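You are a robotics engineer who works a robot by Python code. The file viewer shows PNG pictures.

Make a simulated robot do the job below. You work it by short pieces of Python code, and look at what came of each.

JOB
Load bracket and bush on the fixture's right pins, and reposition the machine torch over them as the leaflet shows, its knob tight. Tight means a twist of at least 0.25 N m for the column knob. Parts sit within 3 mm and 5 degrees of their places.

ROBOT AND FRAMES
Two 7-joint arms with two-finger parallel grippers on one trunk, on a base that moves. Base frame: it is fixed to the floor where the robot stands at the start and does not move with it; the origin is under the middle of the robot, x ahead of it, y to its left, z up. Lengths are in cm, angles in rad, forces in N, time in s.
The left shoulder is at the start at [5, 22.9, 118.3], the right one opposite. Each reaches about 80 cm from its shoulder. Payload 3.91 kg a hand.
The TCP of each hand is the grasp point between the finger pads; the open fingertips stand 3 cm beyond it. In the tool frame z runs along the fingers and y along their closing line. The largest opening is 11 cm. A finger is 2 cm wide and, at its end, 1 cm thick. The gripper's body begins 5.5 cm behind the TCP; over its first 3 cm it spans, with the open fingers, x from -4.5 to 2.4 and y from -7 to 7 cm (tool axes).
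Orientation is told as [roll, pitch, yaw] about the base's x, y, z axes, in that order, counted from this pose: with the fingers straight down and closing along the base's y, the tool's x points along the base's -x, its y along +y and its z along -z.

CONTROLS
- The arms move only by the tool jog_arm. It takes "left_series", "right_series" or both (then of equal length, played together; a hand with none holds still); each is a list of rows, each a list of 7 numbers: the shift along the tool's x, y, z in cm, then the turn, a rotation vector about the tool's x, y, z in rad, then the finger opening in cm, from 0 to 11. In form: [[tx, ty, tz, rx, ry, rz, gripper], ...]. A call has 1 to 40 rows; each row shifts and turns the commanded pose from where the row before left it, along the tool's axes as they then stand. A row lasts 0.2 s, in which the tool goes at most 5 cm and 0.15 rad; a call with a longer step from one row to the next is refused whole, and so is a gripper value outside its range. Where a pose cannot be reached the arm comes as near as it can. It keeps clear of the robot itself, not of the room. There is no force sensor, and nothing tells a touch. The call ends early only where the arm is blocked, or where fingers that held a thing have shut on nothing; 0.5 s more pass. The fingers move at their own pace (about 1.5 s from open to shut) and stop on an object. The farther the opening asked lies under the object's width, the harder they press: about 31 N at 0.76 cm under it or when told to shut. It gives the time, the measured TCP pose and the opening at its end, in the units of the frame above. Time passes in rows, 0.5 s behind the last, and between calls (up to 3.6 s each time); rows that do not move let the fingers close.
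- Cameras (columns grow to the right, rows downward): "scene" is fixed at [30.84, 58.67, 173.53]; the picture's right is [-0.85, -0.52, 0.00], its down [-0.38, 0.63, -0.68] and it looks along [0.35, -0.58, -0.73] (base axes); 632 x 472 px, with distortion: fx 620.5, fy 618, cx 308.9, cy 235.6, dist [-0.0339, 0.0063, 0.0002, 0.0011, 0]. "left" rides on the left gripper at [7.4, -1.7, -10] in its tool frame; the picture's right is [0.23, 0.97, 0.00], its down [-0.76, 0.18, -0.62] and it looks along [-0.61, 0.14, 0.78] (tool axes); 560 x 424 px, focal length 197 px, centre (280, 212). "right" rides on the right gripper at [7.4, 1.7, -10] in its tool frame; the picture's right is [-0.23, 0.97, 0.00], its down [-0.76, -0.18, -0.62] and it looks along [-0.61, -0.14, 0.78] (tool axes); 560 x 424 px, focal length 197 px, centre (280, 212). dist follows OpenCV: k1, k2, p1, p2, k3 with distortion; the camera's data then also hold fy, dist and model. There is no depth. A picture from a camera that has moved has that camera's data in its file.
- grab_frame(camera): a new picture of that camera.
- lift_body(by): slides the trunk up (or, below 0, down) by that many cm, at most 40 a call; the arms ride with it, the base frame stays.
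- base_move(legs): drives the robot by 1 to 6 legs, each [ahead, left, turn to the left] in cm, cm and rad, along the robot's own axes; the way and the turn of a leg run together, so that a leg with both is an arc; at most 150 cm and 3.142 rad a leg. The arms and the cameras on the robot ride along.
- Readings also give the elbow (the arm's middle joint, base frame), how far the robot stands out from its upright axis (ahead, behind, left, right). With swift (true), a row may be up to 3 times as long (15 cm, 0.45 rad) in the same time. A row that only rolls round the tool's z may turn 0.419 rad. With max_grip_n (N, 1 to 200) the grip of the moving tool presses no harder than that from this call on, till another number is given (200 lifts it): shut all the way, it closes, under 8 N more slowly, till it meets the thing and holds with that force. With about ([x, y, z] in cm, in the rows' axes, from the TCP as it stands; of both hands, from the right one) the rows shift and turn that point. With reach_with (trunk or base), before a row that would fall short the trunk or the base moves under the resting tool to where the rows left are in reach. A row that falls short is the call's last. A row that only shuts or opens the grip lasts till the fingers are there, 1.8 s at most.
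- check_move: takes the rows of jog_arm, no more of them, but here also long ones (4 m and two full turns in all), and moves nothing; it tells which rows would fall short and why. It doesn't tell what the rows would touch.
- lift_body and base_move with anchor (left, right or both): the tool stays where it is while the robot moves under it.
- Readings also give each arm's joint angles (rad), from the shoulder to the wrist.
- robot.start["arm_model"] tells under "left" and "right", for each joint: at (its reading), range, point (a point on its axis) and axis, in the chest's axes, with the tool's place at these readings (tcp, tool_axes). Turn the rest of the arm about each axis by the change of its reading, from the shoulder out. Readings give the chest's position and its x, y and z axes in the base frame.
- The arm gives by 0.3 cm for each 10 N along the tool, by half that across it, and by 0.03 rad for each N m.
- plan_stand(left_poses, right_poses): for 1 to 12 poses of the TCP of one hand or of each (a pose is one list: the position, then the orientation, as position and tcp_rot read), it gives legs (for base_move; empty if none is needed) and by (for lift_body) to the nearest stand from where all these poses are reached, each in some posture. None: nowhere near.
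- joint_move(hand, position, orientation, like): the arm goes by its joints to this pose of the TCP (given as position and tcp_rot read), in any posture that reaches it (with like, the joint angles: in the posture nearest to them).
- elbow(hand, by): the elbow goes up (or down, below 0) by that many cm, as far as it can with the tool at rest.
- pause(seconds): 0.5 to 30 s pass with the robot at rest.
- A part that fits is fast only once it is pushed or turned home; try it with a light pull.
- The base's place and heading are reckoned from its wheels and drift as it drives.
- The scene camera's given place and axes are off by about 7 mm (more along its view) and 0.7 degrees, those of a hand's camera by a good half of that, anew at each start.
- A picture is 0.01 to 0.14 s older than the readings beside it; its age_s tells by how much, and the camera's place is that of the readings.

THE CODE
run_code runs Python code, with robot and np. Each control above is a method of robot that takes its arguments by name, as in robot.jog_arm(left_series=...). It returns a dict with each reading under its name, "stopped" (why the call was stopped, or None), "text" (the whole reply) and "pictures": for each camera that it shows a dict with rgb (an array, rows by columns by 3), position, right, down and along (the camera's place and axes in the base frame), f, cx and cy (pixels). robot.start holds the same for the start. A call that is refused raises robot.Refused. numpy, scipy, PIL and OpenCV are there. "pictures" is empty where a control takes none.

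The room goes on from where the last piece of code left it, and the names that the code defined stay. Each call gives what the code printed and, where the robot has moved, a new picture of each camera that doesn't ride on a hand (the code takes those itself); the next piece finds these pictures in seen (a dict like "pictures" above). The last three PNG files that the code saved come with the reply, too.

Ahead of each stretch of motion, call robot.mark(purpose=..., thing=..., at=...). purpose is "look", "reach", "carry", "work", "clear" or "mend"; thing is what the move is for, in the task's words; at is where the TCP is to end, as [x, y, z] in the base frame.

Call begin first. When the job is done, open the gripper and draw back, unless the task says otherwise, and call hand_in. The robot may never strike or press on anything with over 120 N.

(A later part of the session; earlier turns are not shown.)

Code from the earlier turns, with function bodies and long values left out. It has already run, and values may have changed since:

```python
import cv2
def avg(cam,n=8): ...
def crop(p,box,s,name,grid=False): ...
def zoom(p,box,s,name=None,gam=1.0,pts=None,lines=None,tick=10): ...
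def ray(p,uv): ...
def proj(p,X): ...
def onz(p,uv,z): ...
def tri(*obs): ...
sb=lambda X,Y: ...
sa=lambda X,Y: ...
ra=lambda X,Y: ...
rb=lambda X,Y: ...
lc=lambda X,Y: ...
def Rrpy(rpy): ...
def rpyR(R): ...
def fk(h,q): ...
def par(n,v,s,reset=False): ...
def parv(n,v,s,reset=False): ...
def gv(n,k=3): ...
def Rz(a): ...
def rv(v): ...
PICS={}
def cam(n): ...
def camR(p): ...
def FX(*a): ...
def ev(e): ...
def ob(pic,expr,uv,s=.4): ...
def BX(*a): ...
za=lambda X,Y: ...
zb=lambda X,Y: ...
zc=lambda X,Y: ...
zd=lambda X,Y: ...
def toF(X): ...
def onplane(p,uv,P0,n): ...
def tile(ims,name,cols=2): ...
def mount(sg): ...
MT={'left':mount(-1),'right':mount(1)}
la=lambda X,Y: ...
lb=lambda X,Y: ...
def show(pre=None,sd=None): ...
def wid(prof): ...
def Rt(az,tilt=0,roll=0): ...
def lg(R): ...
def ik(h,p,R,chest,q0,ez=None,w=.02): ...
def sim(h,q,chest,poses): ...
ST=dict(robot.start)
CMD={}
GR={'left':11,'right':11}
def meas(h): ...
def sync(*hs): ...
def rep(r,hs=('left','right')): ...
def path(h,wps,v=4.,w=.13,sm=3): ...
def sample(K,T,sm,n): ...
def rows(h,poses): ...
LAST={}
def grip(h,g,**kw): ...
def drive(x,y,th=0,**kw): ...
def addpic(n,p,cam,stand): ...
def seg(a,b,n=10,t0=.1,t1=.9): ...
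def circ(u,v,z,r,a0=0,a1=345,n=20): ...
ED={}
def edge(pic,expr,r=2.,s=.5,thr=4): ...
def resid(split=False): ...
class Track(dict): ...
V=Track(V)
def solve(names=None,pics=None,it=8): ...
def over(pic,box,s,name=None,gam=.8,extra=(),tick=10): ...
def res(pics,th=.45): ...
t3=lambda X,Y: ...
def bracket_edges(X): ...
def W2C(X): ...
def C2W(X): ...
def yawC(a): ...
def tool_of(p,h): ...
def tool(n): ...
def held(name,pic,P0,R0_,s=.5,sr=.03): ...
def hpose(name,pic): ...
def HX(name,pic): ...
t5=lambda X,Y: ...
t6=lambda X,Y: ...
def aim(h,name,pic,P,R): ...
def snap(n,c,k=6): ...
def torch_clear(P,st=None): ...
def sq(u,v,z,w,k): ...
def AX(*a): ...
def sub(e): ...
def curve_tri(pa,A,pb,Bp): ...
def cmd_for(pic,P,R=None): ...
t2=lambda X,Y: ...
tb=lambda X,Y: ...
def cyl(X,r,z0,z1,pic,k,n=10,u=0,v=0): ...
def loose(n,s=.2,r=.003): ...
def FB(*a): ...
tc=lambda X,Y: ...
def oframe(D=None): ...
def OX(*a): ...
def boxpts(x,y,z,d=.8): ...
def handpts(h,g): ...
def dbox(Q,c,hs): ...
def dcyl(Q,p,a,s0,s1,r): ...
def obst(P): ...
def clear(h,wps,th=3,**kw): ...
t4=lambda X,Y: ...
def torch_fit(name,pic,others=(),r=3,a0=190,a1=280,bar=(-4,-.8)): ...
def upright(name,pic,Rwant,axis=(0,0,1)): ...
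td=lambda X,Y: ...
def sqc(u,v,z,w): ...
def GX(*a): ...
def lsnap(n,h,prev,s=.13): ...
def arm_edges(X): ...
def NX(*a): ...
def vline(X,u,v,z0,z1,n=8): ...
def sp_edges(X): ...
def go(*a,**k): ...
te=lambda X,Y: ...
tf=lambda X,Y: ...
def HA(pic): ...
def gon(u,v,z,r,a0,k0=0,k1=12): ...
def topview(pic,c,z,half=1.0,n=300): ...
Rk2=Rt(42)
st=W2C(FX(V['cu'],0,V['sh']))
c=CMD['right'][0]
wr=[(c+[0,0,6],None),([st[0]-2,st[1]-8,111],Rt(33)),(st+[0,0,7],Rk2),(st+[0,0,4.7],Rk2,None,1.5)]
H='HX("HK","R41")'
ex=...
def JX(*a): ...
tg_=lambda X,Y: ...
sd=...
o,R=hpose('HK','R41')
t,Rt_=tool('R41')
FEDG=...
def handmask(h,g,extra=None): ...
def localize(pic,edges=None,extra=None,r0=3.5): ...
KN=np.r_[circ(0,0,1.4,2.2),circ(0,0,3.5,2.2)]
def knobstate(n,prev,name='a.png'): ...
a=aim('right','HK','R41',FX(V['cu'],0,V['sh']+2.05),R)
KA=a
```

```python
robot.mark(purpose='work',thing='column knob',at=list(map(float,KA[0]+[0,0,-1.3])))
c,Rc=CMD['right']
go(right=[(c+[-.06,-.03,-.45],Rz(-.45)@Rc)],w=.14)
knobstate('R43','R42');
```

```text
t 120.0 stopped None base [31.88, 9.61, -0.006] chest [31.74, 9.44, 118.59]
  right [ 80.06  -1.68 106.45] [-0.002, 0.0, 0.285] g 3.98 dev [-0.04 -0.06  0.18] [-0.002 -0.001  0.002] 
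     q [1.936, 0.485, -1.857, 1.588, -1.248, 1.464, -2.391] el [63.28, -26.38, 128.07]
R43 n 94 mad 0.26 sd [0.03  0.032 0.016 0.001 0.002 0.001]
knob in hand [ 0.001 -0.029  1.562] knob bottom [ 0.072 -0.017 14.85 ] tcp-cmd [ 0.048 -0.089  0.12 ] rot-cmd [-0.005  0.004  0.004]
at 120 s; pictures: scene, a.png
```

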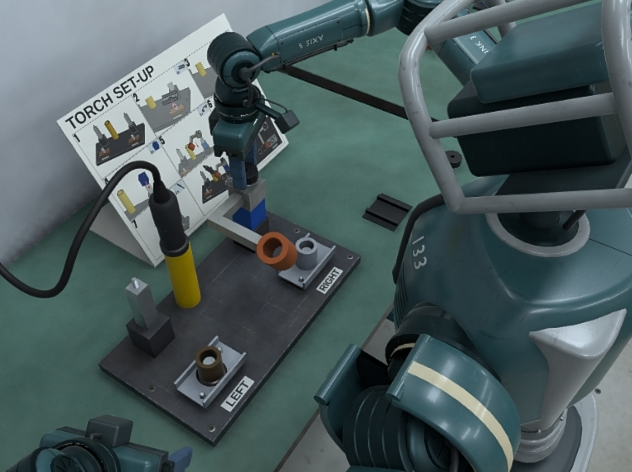

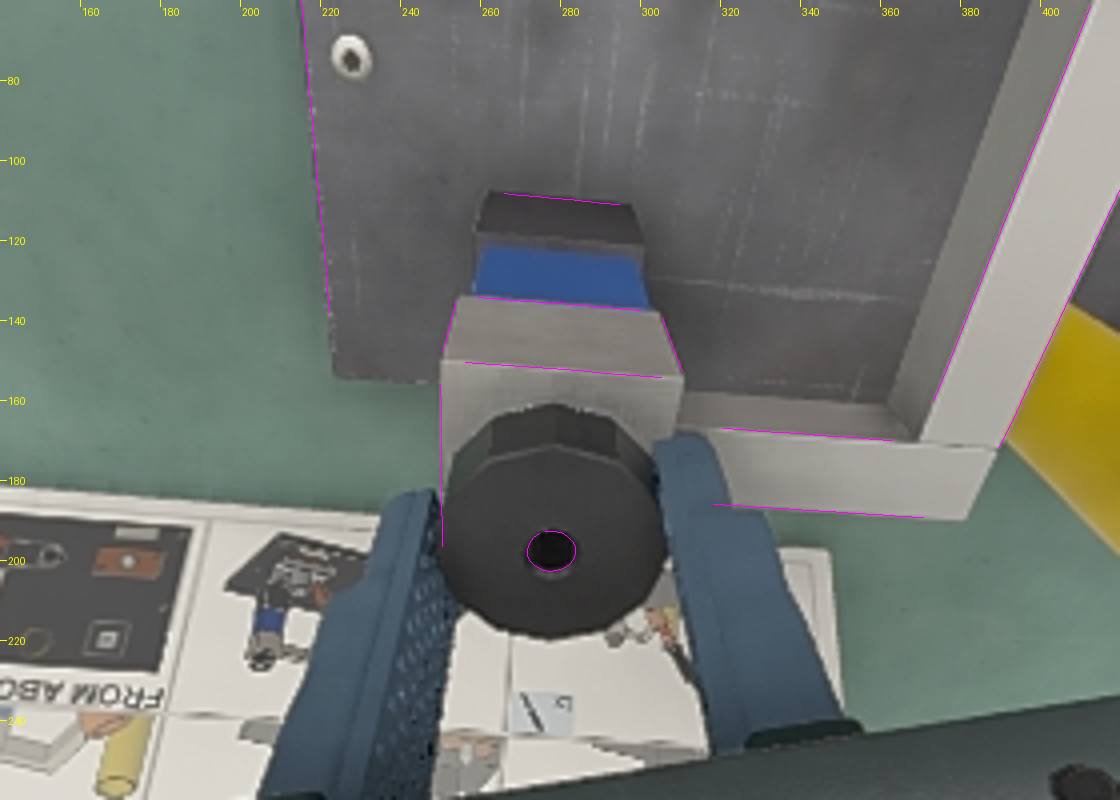

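```python
def roll(ang,dz=0,step=.3,g=None,**kw):
    "ang>0: clockwise seen from above"
    n=int(np.ceil(abs(ang)/step))+1;w=np.ones(n);w[[0,-1]]=.5;w/=w.sum();g=GR['right'] if g is None else g
    rs=[[0,0,float(dz*k),0,0,float(ang*k),g] for k in w]
    c=robot.check_move(right_series=rs)
    if 'every row is in reach' not in c['text']: raise RuntimeError(c['text'])
    try: r=robot.jog_arm(right_series=rs,**kw)
    except robot.Refused as e:
        print(e);rs=[[0,0,float(dz) if i==0 else 0,0,0,float(ang*k),g] for i,k in enumerate(w)];r=robot.jog_arm(right_series=rs,**kw)
    p,R=CMD['right'];CMD['right']=(p+dz*R[:,2],R@Rz(ang));GR['right']=g;rep(r,['right']);LAST['r']=r
    if r['stopped']: print(r['text']);sync('right');raise RuntimeError('stopped')
roll(2.4,.18)
knobstate('R44','R43');S44=snap('S44','scene');zoom(S44,(205,140,295,230),9,'b.png',gam=.7)
```

```text
t 122.1 stopped None base [31.89, 9.61, -0.004] chest [31.78, 9.38, 118.37]
  right [ 79.92  -1.81 106.45] [-0.001, 0.0, -2.12] g 3.98 dev [-0.18 -0.19  0.36] [ 0.001  0.001 -0.003] 
     q [2.131, 0.41, -2.133, 1.595, -1.045, 1.286, -0.068] el [61.68, -24.4, 132.98]
R44 n 116 mad 0.23 sd [0.017 0.028 0.023 0.001 0.001 0.001]
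knob in hand [ 0.042 -0.012  1.461] knob bottom [-0.031 -0.062 14.899] tcp-cmd [-0.053 -0.216  0.248] rot-cmd [-0.     0.006  0.001]
at 122 s; pictures: scene, a.png, b.png
```

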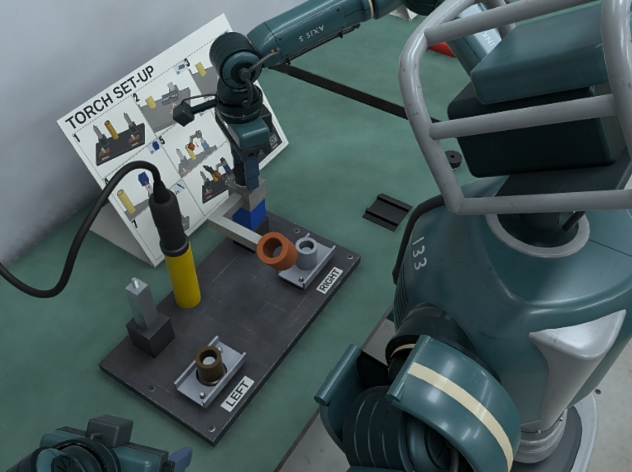

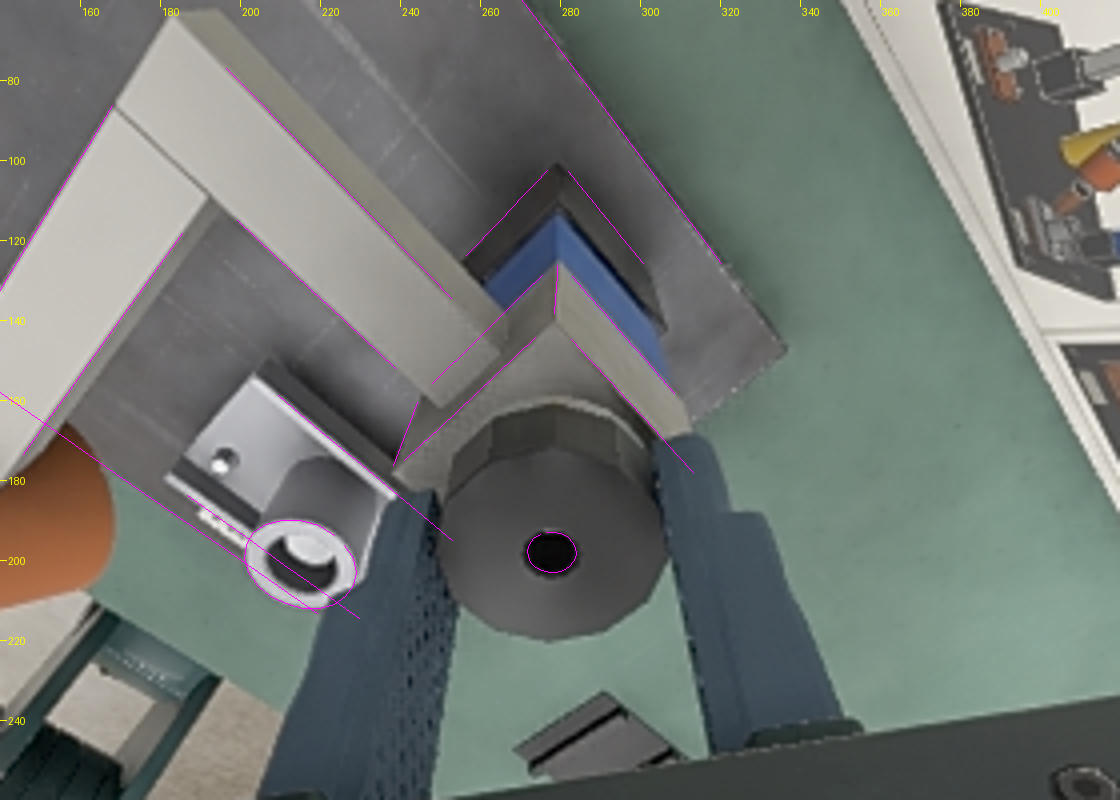

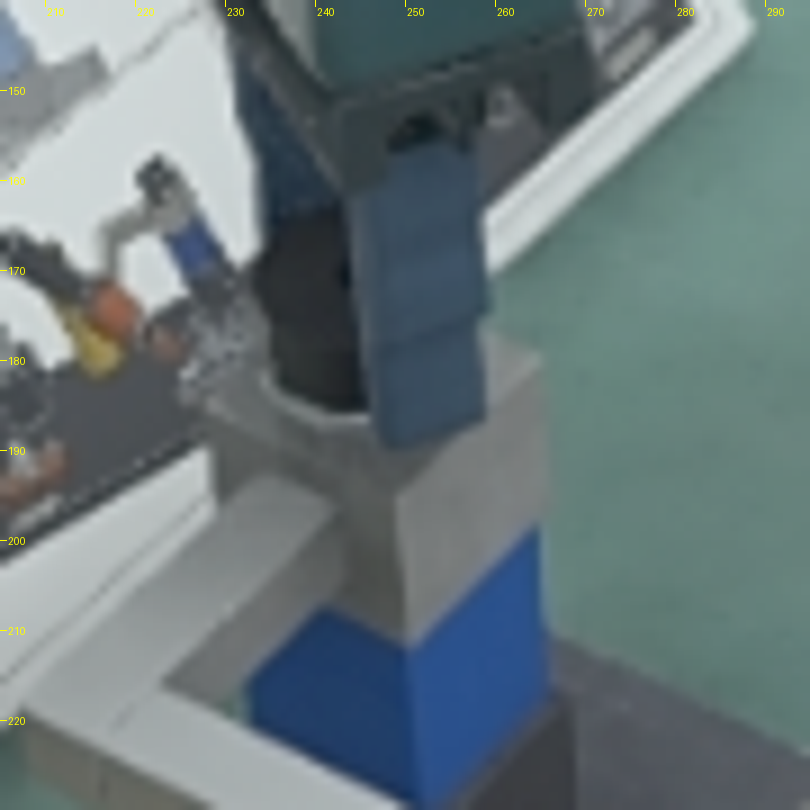

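```python
roll(2.95,.02,step=.36)
knobstate('R45','R44');print([l for l in LAST['r']['text'].split('\n') if 'allow' in l])
```

```text
t 124.5 stopped None base [31.88, 9.61, -0.004] chest [31.73, 9.43, 118.49]
  right [ 79.93  -1.66 106.28] [0.001, -0.003, 1.212] g 3.98 dev [-0.17 -0.04  0.21] [ 0.003 -0.    -0.004] 
     q [2.236, 0.33, -2.302, 1.592, -0.894, 1.173, 2.805] el [60.66, -21.98, 135.95]
R45 n 114 mad 0.33 sd [0.028 0.026 0.021 0.001 0.001 0.001]
knob in hand [-0.019 -0.025  1.558] knob bottom [ 0.046  0.054 14.718] tcp-cmd [ 0.006 -0.08   0.185] rot-cmd [0.002 0.005 0.   ]
["right joints allow a turn about the tool's z of: [0.349, -5.934]"]
at 124 s; pictures: scene, a.png
```

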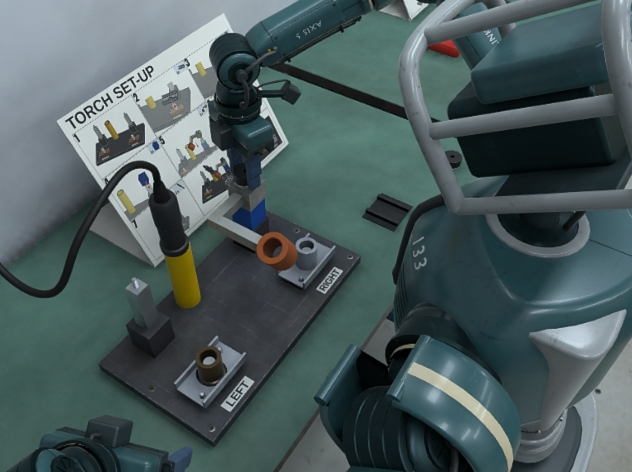

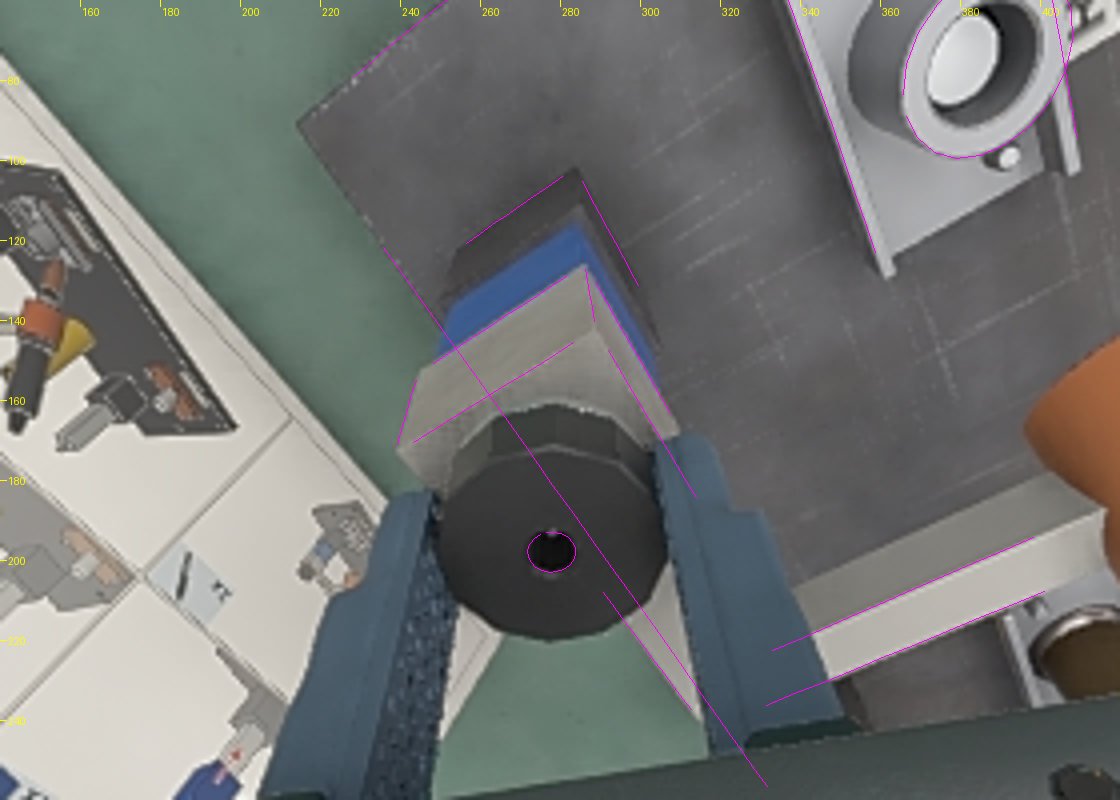

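```python
grip('right',5.4)
roll(-5.76,-.08,step=.41)
grip('right',3.2)
roll(5.76,.115,step=.36)
knobstate('R46','R45');print([l for l in LAST['r']['text'].split('\n') if 'allow' in l])
```

```text
t 125.1 stopped None base [31.89, 9.61, -0.004] chest [31.8, 9.43, 118.56]
  right [ 80.19  -1.53 106.18] [0.001, -0.003, 1.21] g 5.42 dev [0.09 0.09 0.11] [ 0.003 -0.    -0.006] 
     q [2.231, 0.328, -2.304, 1.588, -0.895, 1.169, 2.806] el [60.94, -22.07, 135.79]
t 128.6 stopped None base [31.89, 9.61, -0.004] chest [31.82, 9.43, 118.58]
  right [ 80.13  -1.7  106.28] [-0.001, -0.003, 0.698] g 5.42 dev [ 0.03 -0.08  0.13] [ 0.001 -0.003  0.005] 
     q [1.81, 0.508, -1.686, 1.593, -1.363, 1.567, -2.77] el [63.71, -26.98, 124.72]
t 129.8 stopped None base [31.88, 9.61, -0.004] chest [31.81, 9.43, 118.58]
  right [ 80.12  -1.7  106.29] [0.0, -0.003, 0.689] g 3.99 dev [ 0.02 -0.08  0.14] [ 0.002 -0.002 -0.004] 
     q [1.81, 0.508, -1.686, 1.593, -1.363, 1.567, -2.763] el [63.71, -26.98, 124.72]
t 133.6 stopped None base [31.88, 9.61, -0.004] chest [31.78, 9.43, 118.53]
  right [ 80.11  -1.56 106.16] [0.003, 0.0, 1.209] g 3.99 dev [0.01 0.06 0.13] [ 0.001  0.003 -0.007] 
     q [2.213, 0.346, -2.272, 1.592, -0.925, 1.189, 2.824] el [60.89, -22.63, 134.91]
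R46 n 109 mad 0.38 sd [0.029 0.027 0.021 0.001 0.001 0.001]
knob in hand [ 0.042 -0.014  1.501] knob bottom [ 0.024  0.053 14.607] tcp-cmd [ 0.015 -0.033  0.052] rot-cmd [0.004 0.005 0.001]
["right joints allow a turn about the tool's z of: [0.349, -5.934]"]
at 134 s; pictures: scene, a.png
```

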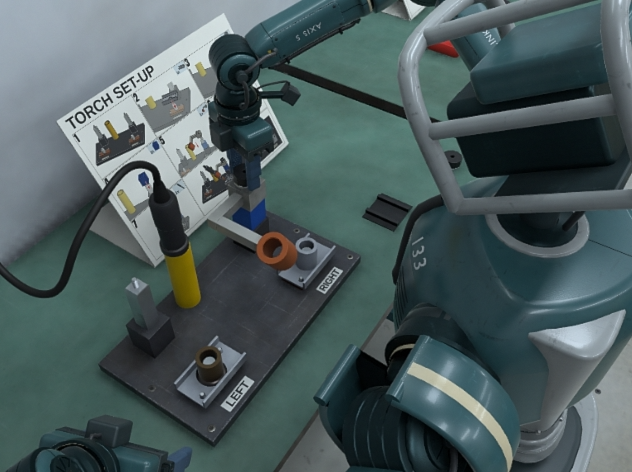

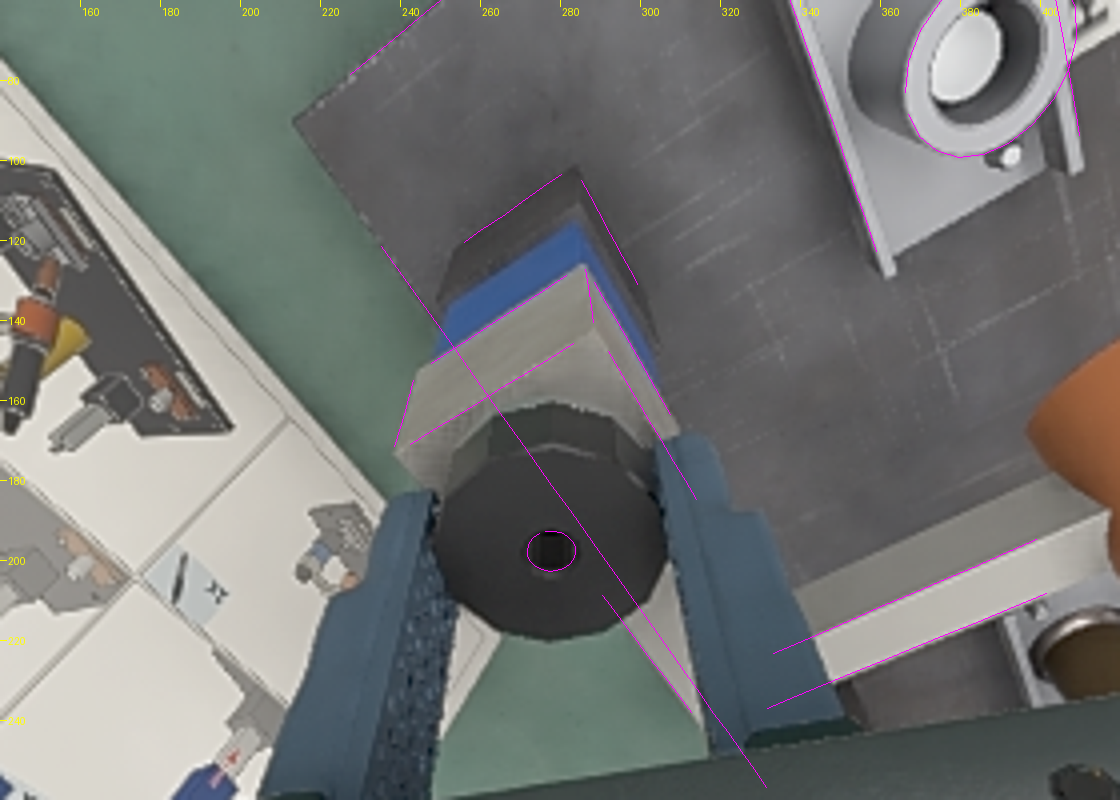

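```python
def lag(): return lg(meas('right')[1]@CMD['right'][1].T)[2]
grip('right',5.4)
roll(-5.76,0,step=.41)
grip('right',3.2)
for k in range(4):
    roll(1.44,.028,step=.3)
    if lag()>.006 or ST['right_grip_width']>4.03: break
print(k,lag())
knobstate('R47','R46');
```

```text
t 134.1 stopped None base [31.89, 9.61, -0.004] chest [31.81, 9.43, 118.53]
  right [ 80.13  -1.56 106.17] [0.003, 0.0, 1.207] g 5.39 dev [0.03 0.06 0.14] [ 0.001  0.003 -0.009] 
     q [2.215, 0.346, -2.272, 1.592, -0.925, 1.189, 2.827] el [60.85, -22.98, 135.26]
t 137.8 stopped None base [31.88, 9.61, -0.004] chest [31.81, 9.44, 118.56]
  right [ 80.17  -1.54 106.1 ] [-0.001, -0.003, 0.694] g 5.39 dev [0.07 0.08 0.07] [ 0.001 -0.003  0.001] 
     q [1.806, 0.51, -1.682, 1.595, -1.37, 1.567, -2.766] el [63.64, -26.92, 124.82]
t 138.7 stopped None base [31.88, 9.61, -0.004] chest [31.81, 9.43, 118.56]
  right [ 80.17  -1.55 106.09] [-0.004, -0.004, 0.69] g 4.02 dev [0.07 0.07 0.06] [-0.001 -0.006 -0.003] 
     q [1.806, 0.51, -1.682, 1.595, -1.37, 1.567, -2.761] el [63.64, -26.92, 124.82]
t 140.3 stopped None base [31.88, 9.6, -0.006] chest [31.68, 9.35, 118.41]
  right [ 80.1   -1.83 106.16] [-0.004, -0.005, -0.757] g 4.02 dev [-0.   -0.21  0.15] [-0.006 -0.001 -0.01 ] 
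     q [1.878, 0.499, -1.784, 1.592, -1.307, 1.51, -1.333] el [63.29, -26.72, 126.66]
t 141.8 stopped None base [31.88, 9.61, -0.004] chest [31.63, 9.36, 118.36]
  right [ 79.85  -1.8  106.17] [-0.002, -0.009, -2.195] g 4.02 dev [-0.25 -0.18  0.19] [-0.006  0.007 -0.008] 
     q [1.962, 0.48, -1.901, 1.595, -1.223, 1.44, 0.08] el [63.28, -26.08, 128.83]
t 143.3 stopped None base [31.89, 9.61, -0.004] chest [31.77, 9.45, 118.31]
  right [ 79.78  -1.73 106.08] [0.001, -0.005, 2.656] g 4.02 dev [-0.32 -0.11  0.13] [ 0.001  0.005 -0.   ] 
     q [2.077, 0.435, -2.063, 1.599, -1.105, 1.326, 1.473] el [62.2, -25.04, 131.44]
t 144.9 stopped None base [31.89, 9.61, -0.004] chest [31.68, 9.48, 118.53]
  right [ 80.03  -1.52 106.04] [0.002, 0.0, 1.212] g 4.02 dev [-0.07  0.1   0.12] [ 0.001  0.002 -0.004] 
     q [2.204, 0.351, -2.26, 1.593, -0.939, 1.194, 2.833] el [61.36, -22.72, 134.75]
3 -0.004223591609339634
R47 n 108 mad 0.36 sd [0.03  0.027 0.021 0.001 0.001 0.001]
knob in hand [ 0.086 -0.022  1.475] knob bottom [ 0.037  0.048 14.506] tcp-cmd [0.034 0.01  0.037] rot-cmd [ 0.003  0.005 -0.   ]
at 145 s; pictures: scene, a.png
```

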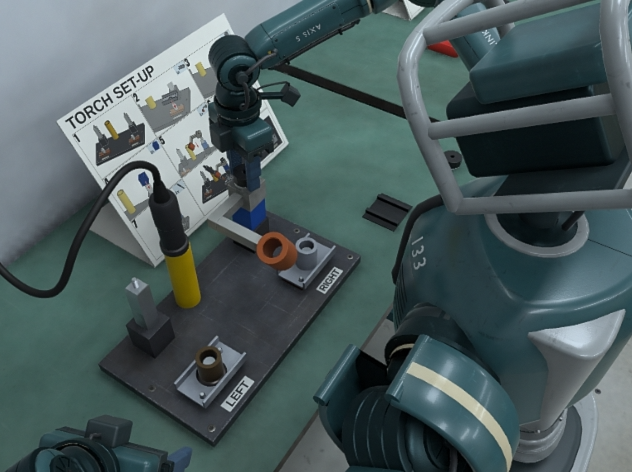

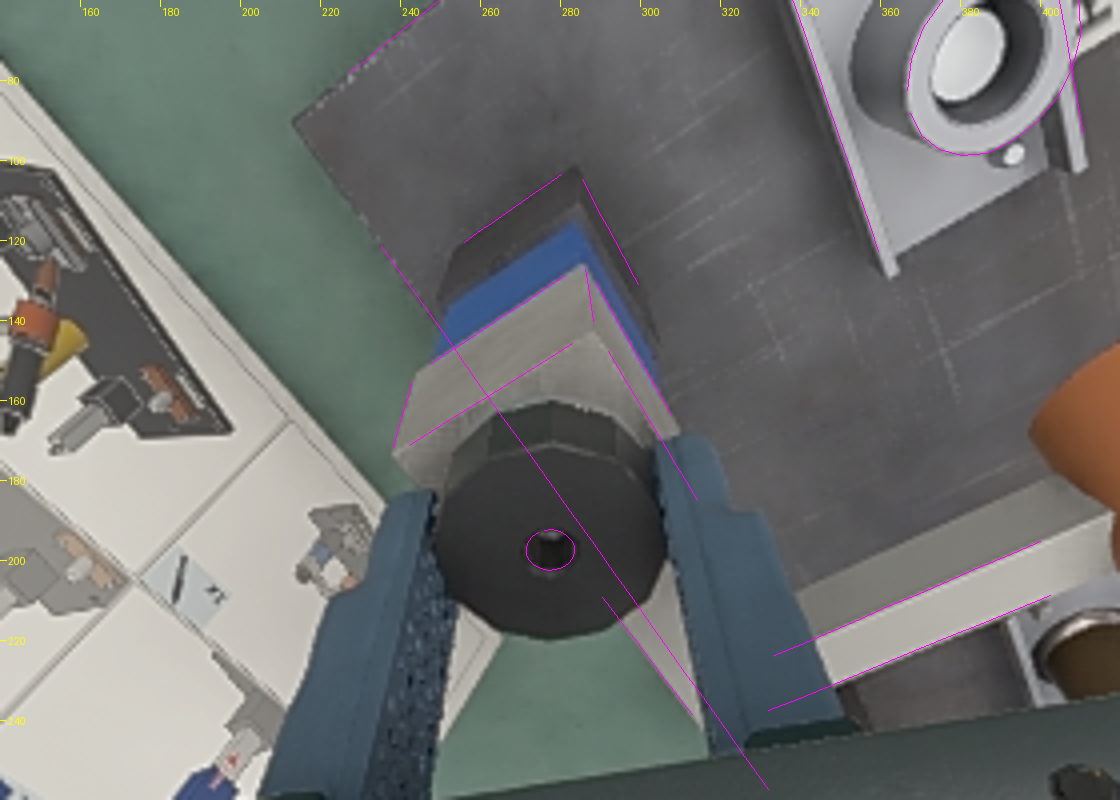

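```python
grip('right',5.4)
roll(-5.76,0,step=.41)
grip('right',3.2);g0=ST['right_grip_width'];KP=[avg('right',4)]
for k in range(5):
    roll(1.15,.02,step=.3);KP.append(avg('right',4))
    if lag()>.005 or ST['right_grip_width']>g0+.045: break
print(k,lag())
knobstate('R48','R47');tile([zoom(p,(235,150,320,230),6,gam=.6) for p in KP],'b.png',3)
```

```text
t 145.4 stopped None base [31.89, 9.61, -0.004] chest [31.68, 9.48, 118.53]
  right [ 80.11  -1.73 105.99] [0.001, 0.001, 1.211] g 5.4 dev [ 0.01 -0.11  0.07] [-0.001  0.001 -0.005] 
     q [2.204, 0.353, -2.262, 1.592, -0.939, 1.194, 2.831] el [61.02, -23.12, 134.84]
t 149.0 stopped None base [31.88, 9.61, -0.004] chest [31.67, 9.49, 118.51]
  right [ 80.04  -1.6  106.02] [-0.001, -0.006, 0.691] g 5.4 dev [-0.06  0.02  0.1 ] [ 0.003 -0.005 -0.002] 
     q [1.796, 0.515, -1.674, 1.602, -1.379, 1.567, -2.759] el [63.81, -27.2, 124.37]
t 150.1 stopped None base [31.88, 9.61, -0.004] chest [31.67, 9.48, 118.51]
  right [ 80.05  -1.62 106.02] [-0.001, -0.003, 0.693] g 4.02 dev [-0.05  0.    0.1 ] [ 0.001 -0.003 -0.   ] 
     q [1.796, 0.513, -1.674, 1.6, -1.377, 1.571, -2.763] el [63.81, -27.2, 124.37]
t 151.5 stopped None base [31.88, 9.61, -0.006] chest [31.78, 9.36, 118.36]
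  right [ 80.13  -1.7  105.91] [-0.001, -0.004, -0.464] g 4.02 dev [ 0.03 -0.08  0.01] [-0.003 -0.003 -0.007] 
     q [1.859, 0.504, -1.759, 1.597, -1.325, 1.52, -1.62] el [63.52, -26.98, 125.93]
t 152.8 stopped None base [31.89, 9.6, -0.006] chest [31.76, 9.33, 118.43]
  right [ 80.06  -1.7  105.87] [-0.002, -0.005, -1.614] g 4.02 dev [-0.04 -0.08 -0.01] [-0.005  0.002 -0.007] 
     q [1.911, 0.492, -1.838, 1.599, -1.274, 1.471, -0.483] el [63.49, -26.35, 127.71]
t 154.2 stopped None base [31.88, 9.61, -0.004] chest [31.69, 9.48, 118.55]
  right [ 79.86  -1.87 105.87] [-0.001, -0.006, -2.766] g 4.02 dev [-0.24 -0.25  0.01] [-0.001  0.006 -0.009] 
     q [1.998, 0.468, -1.96, 1.599, -1.187, 1.391, 0.639] el [62.52, -26.02, 129.67]
t 155.5 stopped None base [31.88, 9.61, -0.004] chest [31.71, 9.5, 118.51]
  right [ 79.88  -1.69 105.83] [0.003, 0.0, 2.372] g 4.02 dev [-0.22 -0.07 -0.01] [-0.002  0.002 -0.004] 
     q [2.087, 0.426, -2.087, 1.599, -1.093, 1.307, 1.749] el [62.31, -24.88, 131.87]
t 156.8 stopped None base [31.88, 9.61, -0.004] chest [31.72, 9.53, 118.55]
  right [ 80.09  -1.53 105.85] [0.002, 0.001, 1.225] g 4.02 dev [-0.01  0.09  0.03] [-0.     0.002 -0.001] 
     q [2.194, 0.356, -2.251, 1.595, -0.951, 1.199, 2.824] el [61.33, -23.29, 134.69]
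4 -0.0012245925073748633
R48 n 108 mad 0.28 sd [0.028 0.026 0.02  0.001 0.001 0.001]
knob in hand [-0.004 -0.03   1.375] knob bottom [ 0.051  0.084 14.345] tcp-cmd [ 0.021 -0.019 -0.125] rot-cmd [-0.002  0.008  0.005]
at 157 s; pictures: scene, a.png, b.png
```

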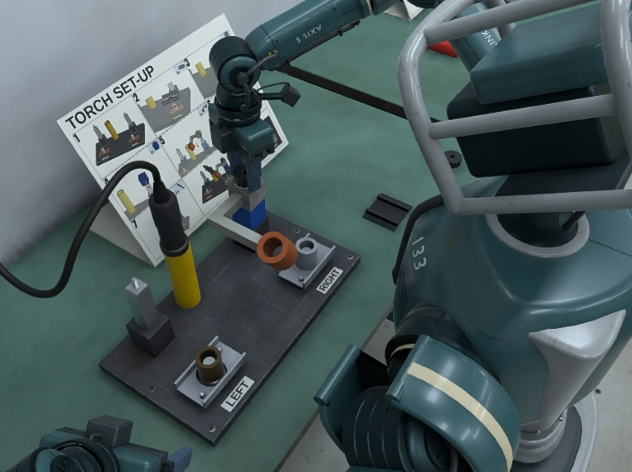

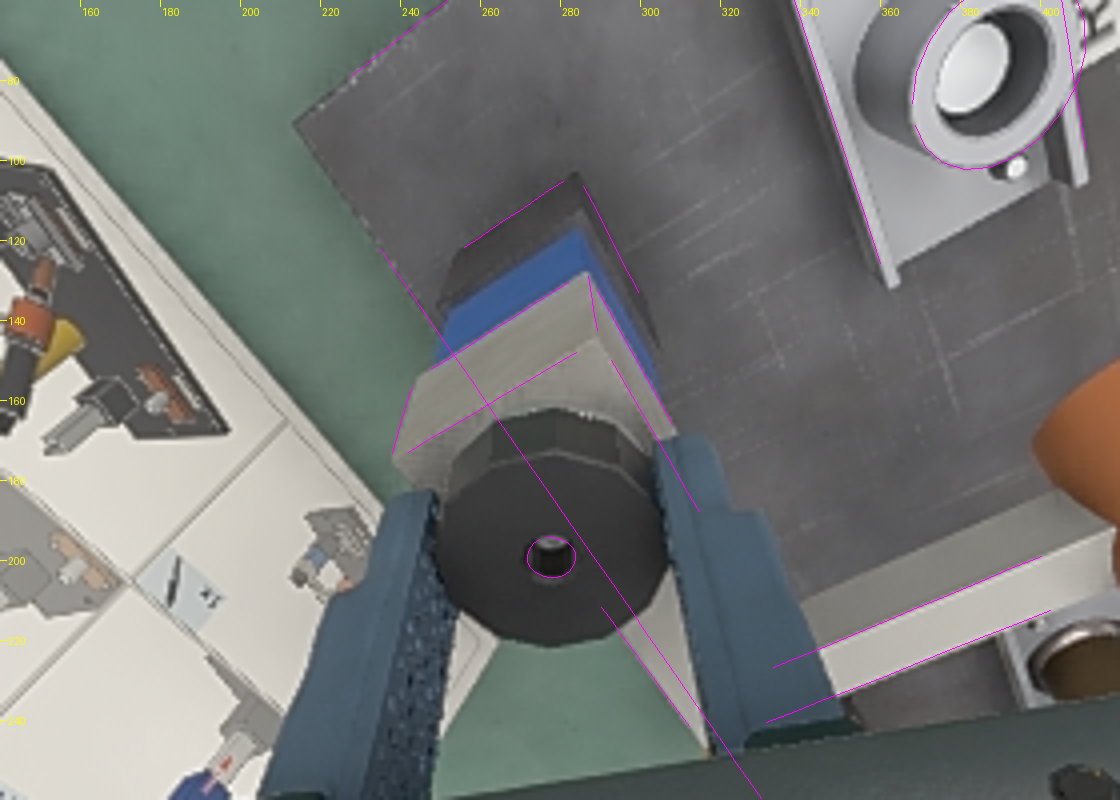

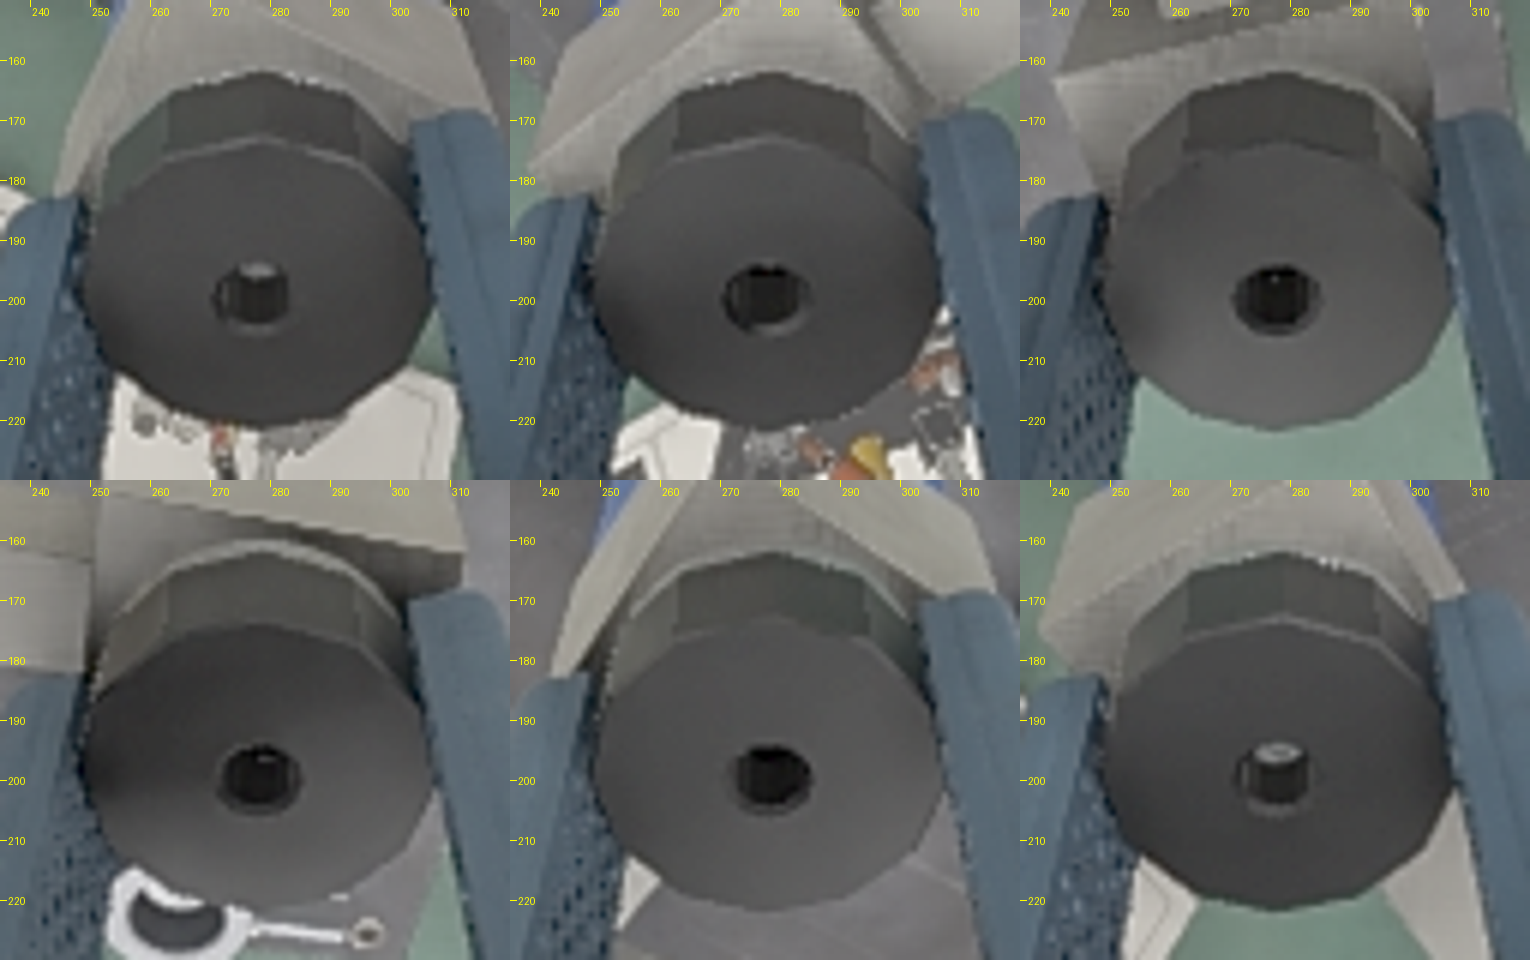

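```python
import inspect
robot.mark(purpose='work',thing='column knob',at=[80.1,-1.6,105.9])
grip('right',5.4); roll(-5.76,-.12,step=.41); print('lag open',lag()); grip('right',3.2); print('lag',lag())
roll(1.047,.02,step=.3); print('lag',lag())
im=knobstate('R49','R48')
```

```text
t 157.3 stopped None base [31.89, 9.61, -0.004] chest [31.84, 9.42, 118.47]
  right [ 80.03  -1.62 105.74] [0.001, 0.002, 1.221] g 5.41 dev [-0.07  0.   -0.08] [-0.002  0.002 -0.005] 
     q [2.194, 0.356, -2.253, 1.59, -0.951, 1.199, 2.824] el [61.33, -23.29, 134.69]
t 161.0 stopped None base [31.88, 9.61, -0.004] chest [31.84, 9.42, 118.46]
  right [ 80.09  -1.43 105.94] [-0.002, -0.004, 0.703] g 5.41 dev [-0.01  0.19 -0.  ] [ 0.001 -0.004 -0.   ] 
     q [1.794, 0.511, -1.67, 1.6, -1.381, 1.574, -2.772] el [64.02, -27.35, 124.51]
lag open -4.228577380915042e-05
t 161.9 stopped None base [31.88, 9.61, -0.004] chest [31.85, 9.42, 118.46]
  right [ 80.11  -1.46 105.94] [-0.004, -0.005, 0.699] g 4.0 dev [ 0.01  0.16 -0.  ] [ 0.    -0.006 -0.004] 
     q [1.794, 0.511, -1.67, 1.599, -1.381, 1.573, -2.766] el [64.02, -27.35, 124.51]
lag -0.0040482720401699875
t 163.3 stopped None base [31.88, 9.61, -0.004] chest [31.84, 9.39, 118.43]
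  right [ 80.06  -1.72 105.97] [-0.002, -0.004, -0.354] g 4.03 dev [-0.04 -0.1   0.05] [-0.003 -0.003 -0.01 ] 
     q [1.841, 0.506, -1.735, 1.595, -1.342, 1.538, -1.724] el [63.49, -26.94, 125.52]
lag -0.01004226910709839
R49 n 97 mad 0.29 sd [0.027 0.027 0.021 0.001 0.002 0.001]
knob in hand [ 0.06  -0.038  1.577] knob bottom [ 0.048 -0.049 14.359] tcp-cmd [ 0.075 -0.125 -0.009] rot-cmd [-0.007 -0.003 -0.003]
at 163 s; pictures: scene, a.png
```

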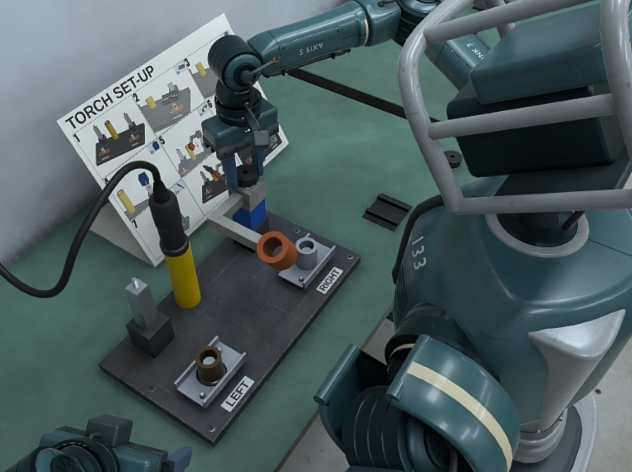

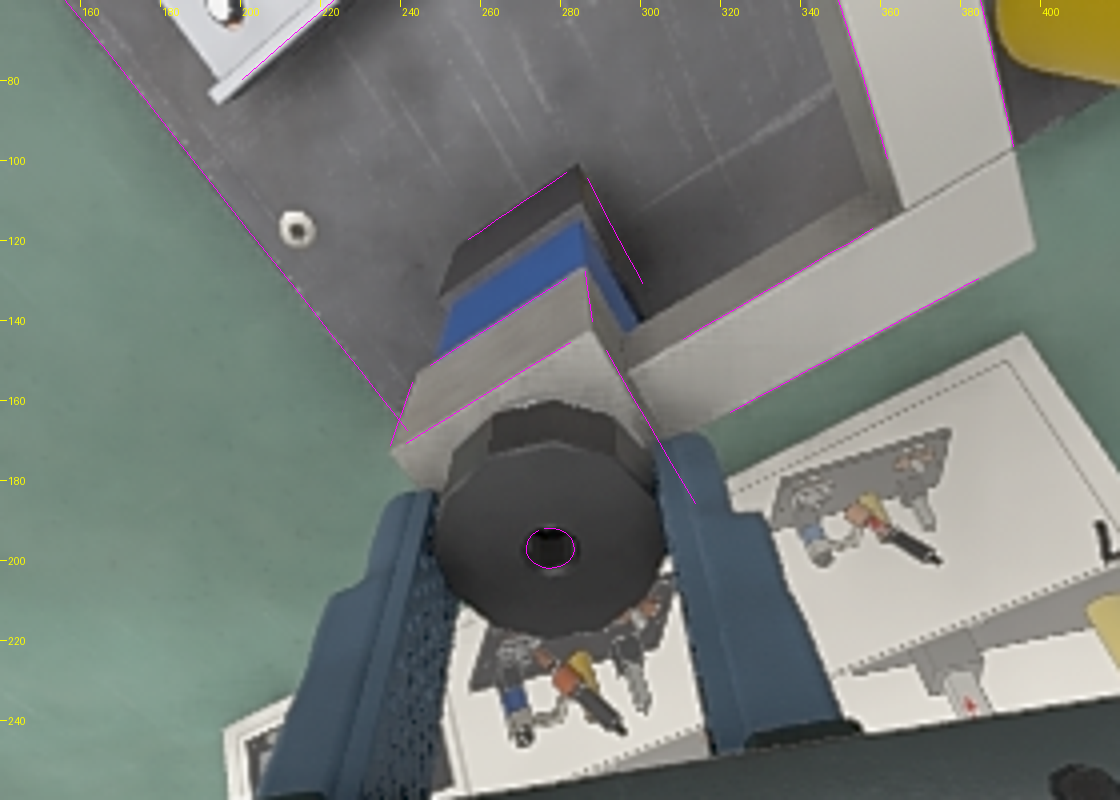

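```python
for i in range(3):
    roll(1.5,.03,step=.3); l=lag(); w=LAST['r']['right_grip_width'];print('lag',l,w)
    if l>.004 or w>4.09: break
im=knobstate('R50','R49')
```

```text
t 164.8 stopped None base [31.88, 9.61, -0.004] chest [31.61, 9.5, 118.43]
  right [ 80.    -1.85 106.  ] [0.0, -0.007, -1.849] g 4.03 dev [-0.1  -0.23  0.11] [-0.007  0.002 -0.005] 
     q [1.925, 0.49, -1.852, 1.599, -1.262, 1.466, -0.251] el [63.13, -26.38, 127.79]
lag -0.005038265264584087 4.03
t 166.4 stopped None base [31.88, 9.61, -0.004] chest [31.86, 9.33, 118.54]
  right [ 80.    -1.7  105.79] [0.002, -0.001, 2.947] g 4.08 dev [-0.1  -0.08 -0.07] [-0.002  0.001  0.008] 
     q [2.028, 0.452, -2.005, 1.595, -1.157, 1.361, 1.199] el [62.87, -25.57, 130.31]
lag 0.007777403742619286 4.08
R50 n 89 mad 0.3 sd [0.022 0.027 0.03  0.001 0.001 0.001]
knob in hand [-0.065  0.003  1.248] knob bottom [-0.029  0.027 14.472] tcp-cmd [ 0.027 -0.079 -0.166] rot-cmd [-0.005  0.007  0.008]
at 166 s; pictures: scene, a.png
```

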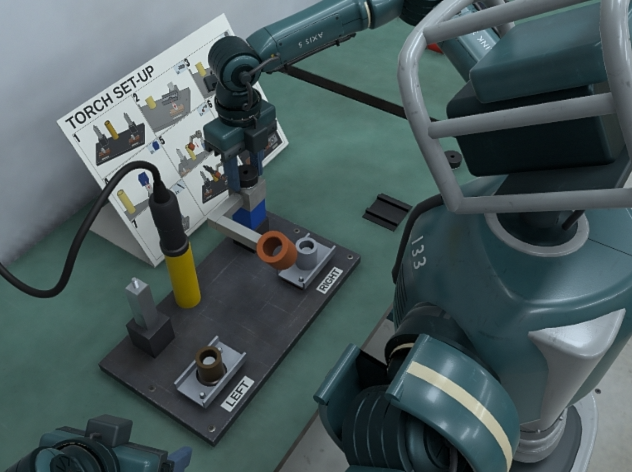

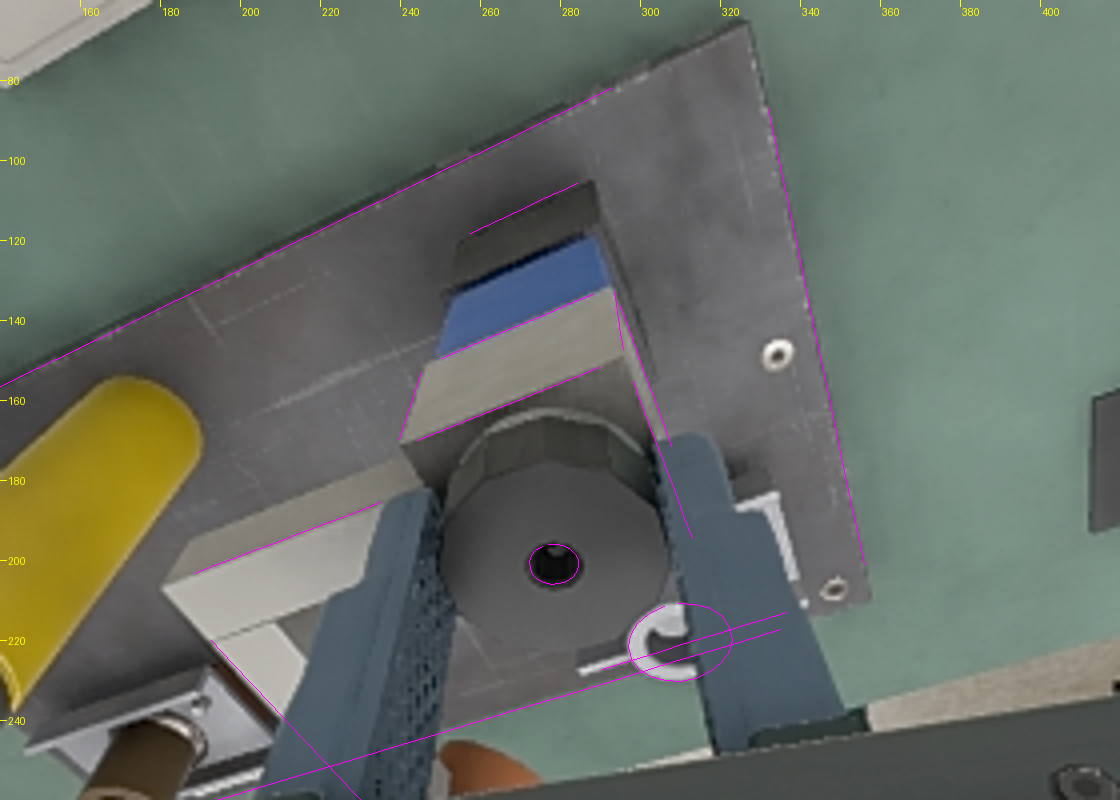

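```python
r=grip('right',3.0,max_grip_n=25);print('lag',lag())
roll(.3,0,step=.12); print('lag',lag(),LAST['r']['right_grip_width'])
im=knobstate('R51','R50')
```

```text
t 166.8 stopped None base [31.88, 9.61, -0.004] chest [31.86, 9.32, 118.55]
  right [ 80.    -1.7  105.79] [0.004, 0.0, 2.944] g 4.05 dev [-0.1  -0.08 -0.07] [-0.004  0.001  0.005] 
     q [2.03, 0.454, -2.005, 1.597, -1.159, 1.36, 1.201] el [62.87, -25.57, 130.31]
lag 0.0047764006142455104
t 167.9 stopped None base [31.88, 9.61, -0.004] chest [31.86, 9.32, 118.54]
  right [ 80.18  -1.64 105.82] [0.001, 0.006, 2.646] g 4.07 dev [ 0.08 -0.02 -0.04] [-0.004 -0.005  0.007] 
     q [2.049, 0.445, -2.035, 1.597, -1.141, 1.34, 1.492] el [62.67, -25.31, 130.87]
lag 0.006773386088835115 4.07
R51 n 68 mad 0.15 sd [0.031 0.037 0.053 0.001 0.001 0.002]
knob in hand [0.467 0.087 0.639] knob bottom [ 0.531 -0.366 15.266] tcp-cmd [ 0.117 -0.185  0.018] rot-cmd [-0.005 -0.001  0.011]
at 168 s; pictures: scene, a.png
```

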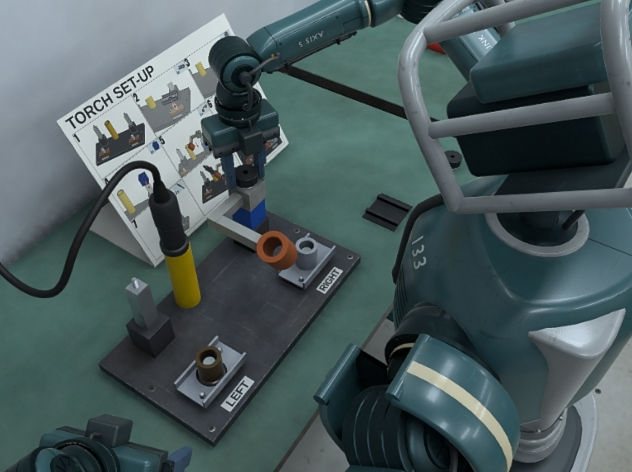

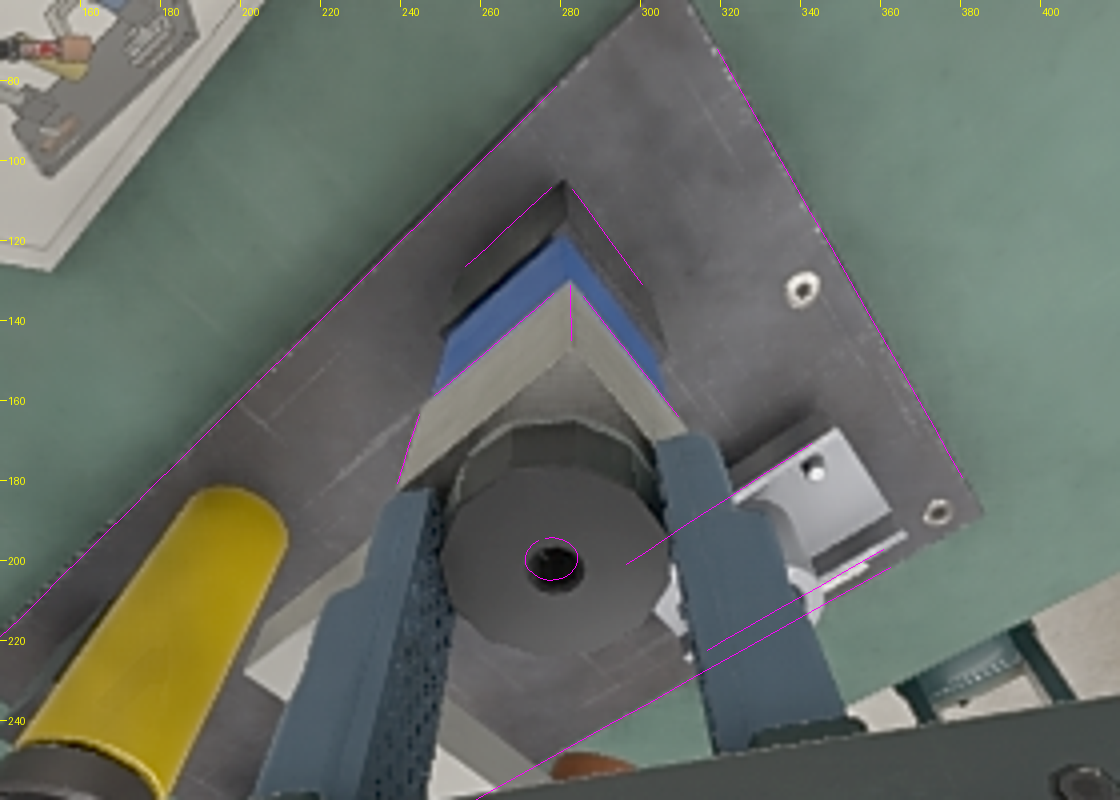

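```python
import cv2
from PIL import Image
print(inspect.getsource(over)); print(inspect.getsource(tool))
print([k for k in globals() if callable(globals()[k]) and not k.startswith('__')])
ims=[]
for n in['R49','R50','R51']:
    a=PICS[n]['p']['rgb'][150:235,235:325].astype(float)
    a=np.clip((a-20)/(130-20),0,1)**.8*255
    ims.append(cv2.resize(a.astype(np.uint8),None,fx=7,fy=7,interpolation=cv2.INTER_CUBIC))
Image.fromarray(np.hstack(ims)).save('a.png')
```

```text
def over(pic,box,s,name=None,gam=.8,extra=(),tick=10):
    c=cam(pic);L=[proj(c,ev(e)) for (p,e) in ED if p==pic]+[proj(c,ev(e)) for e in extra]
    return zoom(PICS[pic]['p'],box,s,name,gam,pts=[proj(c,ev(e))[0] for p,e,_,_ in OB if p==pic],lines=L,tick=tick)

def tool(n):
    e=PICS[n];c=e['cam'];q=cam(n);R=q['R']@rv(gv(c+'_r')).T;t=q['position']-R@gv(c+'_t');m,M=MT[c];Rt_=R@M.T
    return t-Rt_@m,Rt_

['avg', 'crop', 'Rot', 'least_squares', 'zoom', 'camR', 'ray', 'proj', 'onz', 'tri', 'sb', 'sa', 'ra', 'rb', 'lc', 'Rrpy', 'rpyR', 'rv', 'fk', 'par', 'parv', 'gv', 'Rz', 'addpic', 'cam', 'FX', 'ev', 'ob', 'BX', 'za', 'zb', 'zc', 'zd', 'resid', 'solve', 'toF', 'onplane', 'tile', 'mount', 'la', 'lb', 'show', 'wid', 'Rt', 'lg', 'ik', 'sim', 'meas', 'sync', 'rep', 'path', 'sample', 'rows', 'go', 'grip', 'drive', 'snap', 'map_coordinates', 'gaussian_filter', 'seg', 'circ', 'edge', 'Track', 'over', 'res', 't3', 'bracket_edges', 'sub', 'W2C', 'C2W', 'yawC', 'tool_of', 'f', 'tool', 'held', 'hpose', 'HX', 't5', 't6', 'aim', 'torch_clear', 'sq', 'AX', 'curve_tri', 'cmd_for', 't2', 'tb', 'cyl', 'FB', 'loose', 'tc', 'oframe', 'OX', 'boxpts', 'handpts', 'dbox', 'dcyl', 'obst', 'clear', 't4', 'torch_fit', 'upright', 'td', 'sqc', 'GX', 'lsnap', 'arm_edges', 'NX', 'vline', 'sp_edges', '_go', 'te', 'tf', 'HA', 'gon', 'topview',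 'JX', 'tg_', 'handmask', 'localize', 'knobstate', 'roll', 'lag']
at 168 s; pictures: a.png
```

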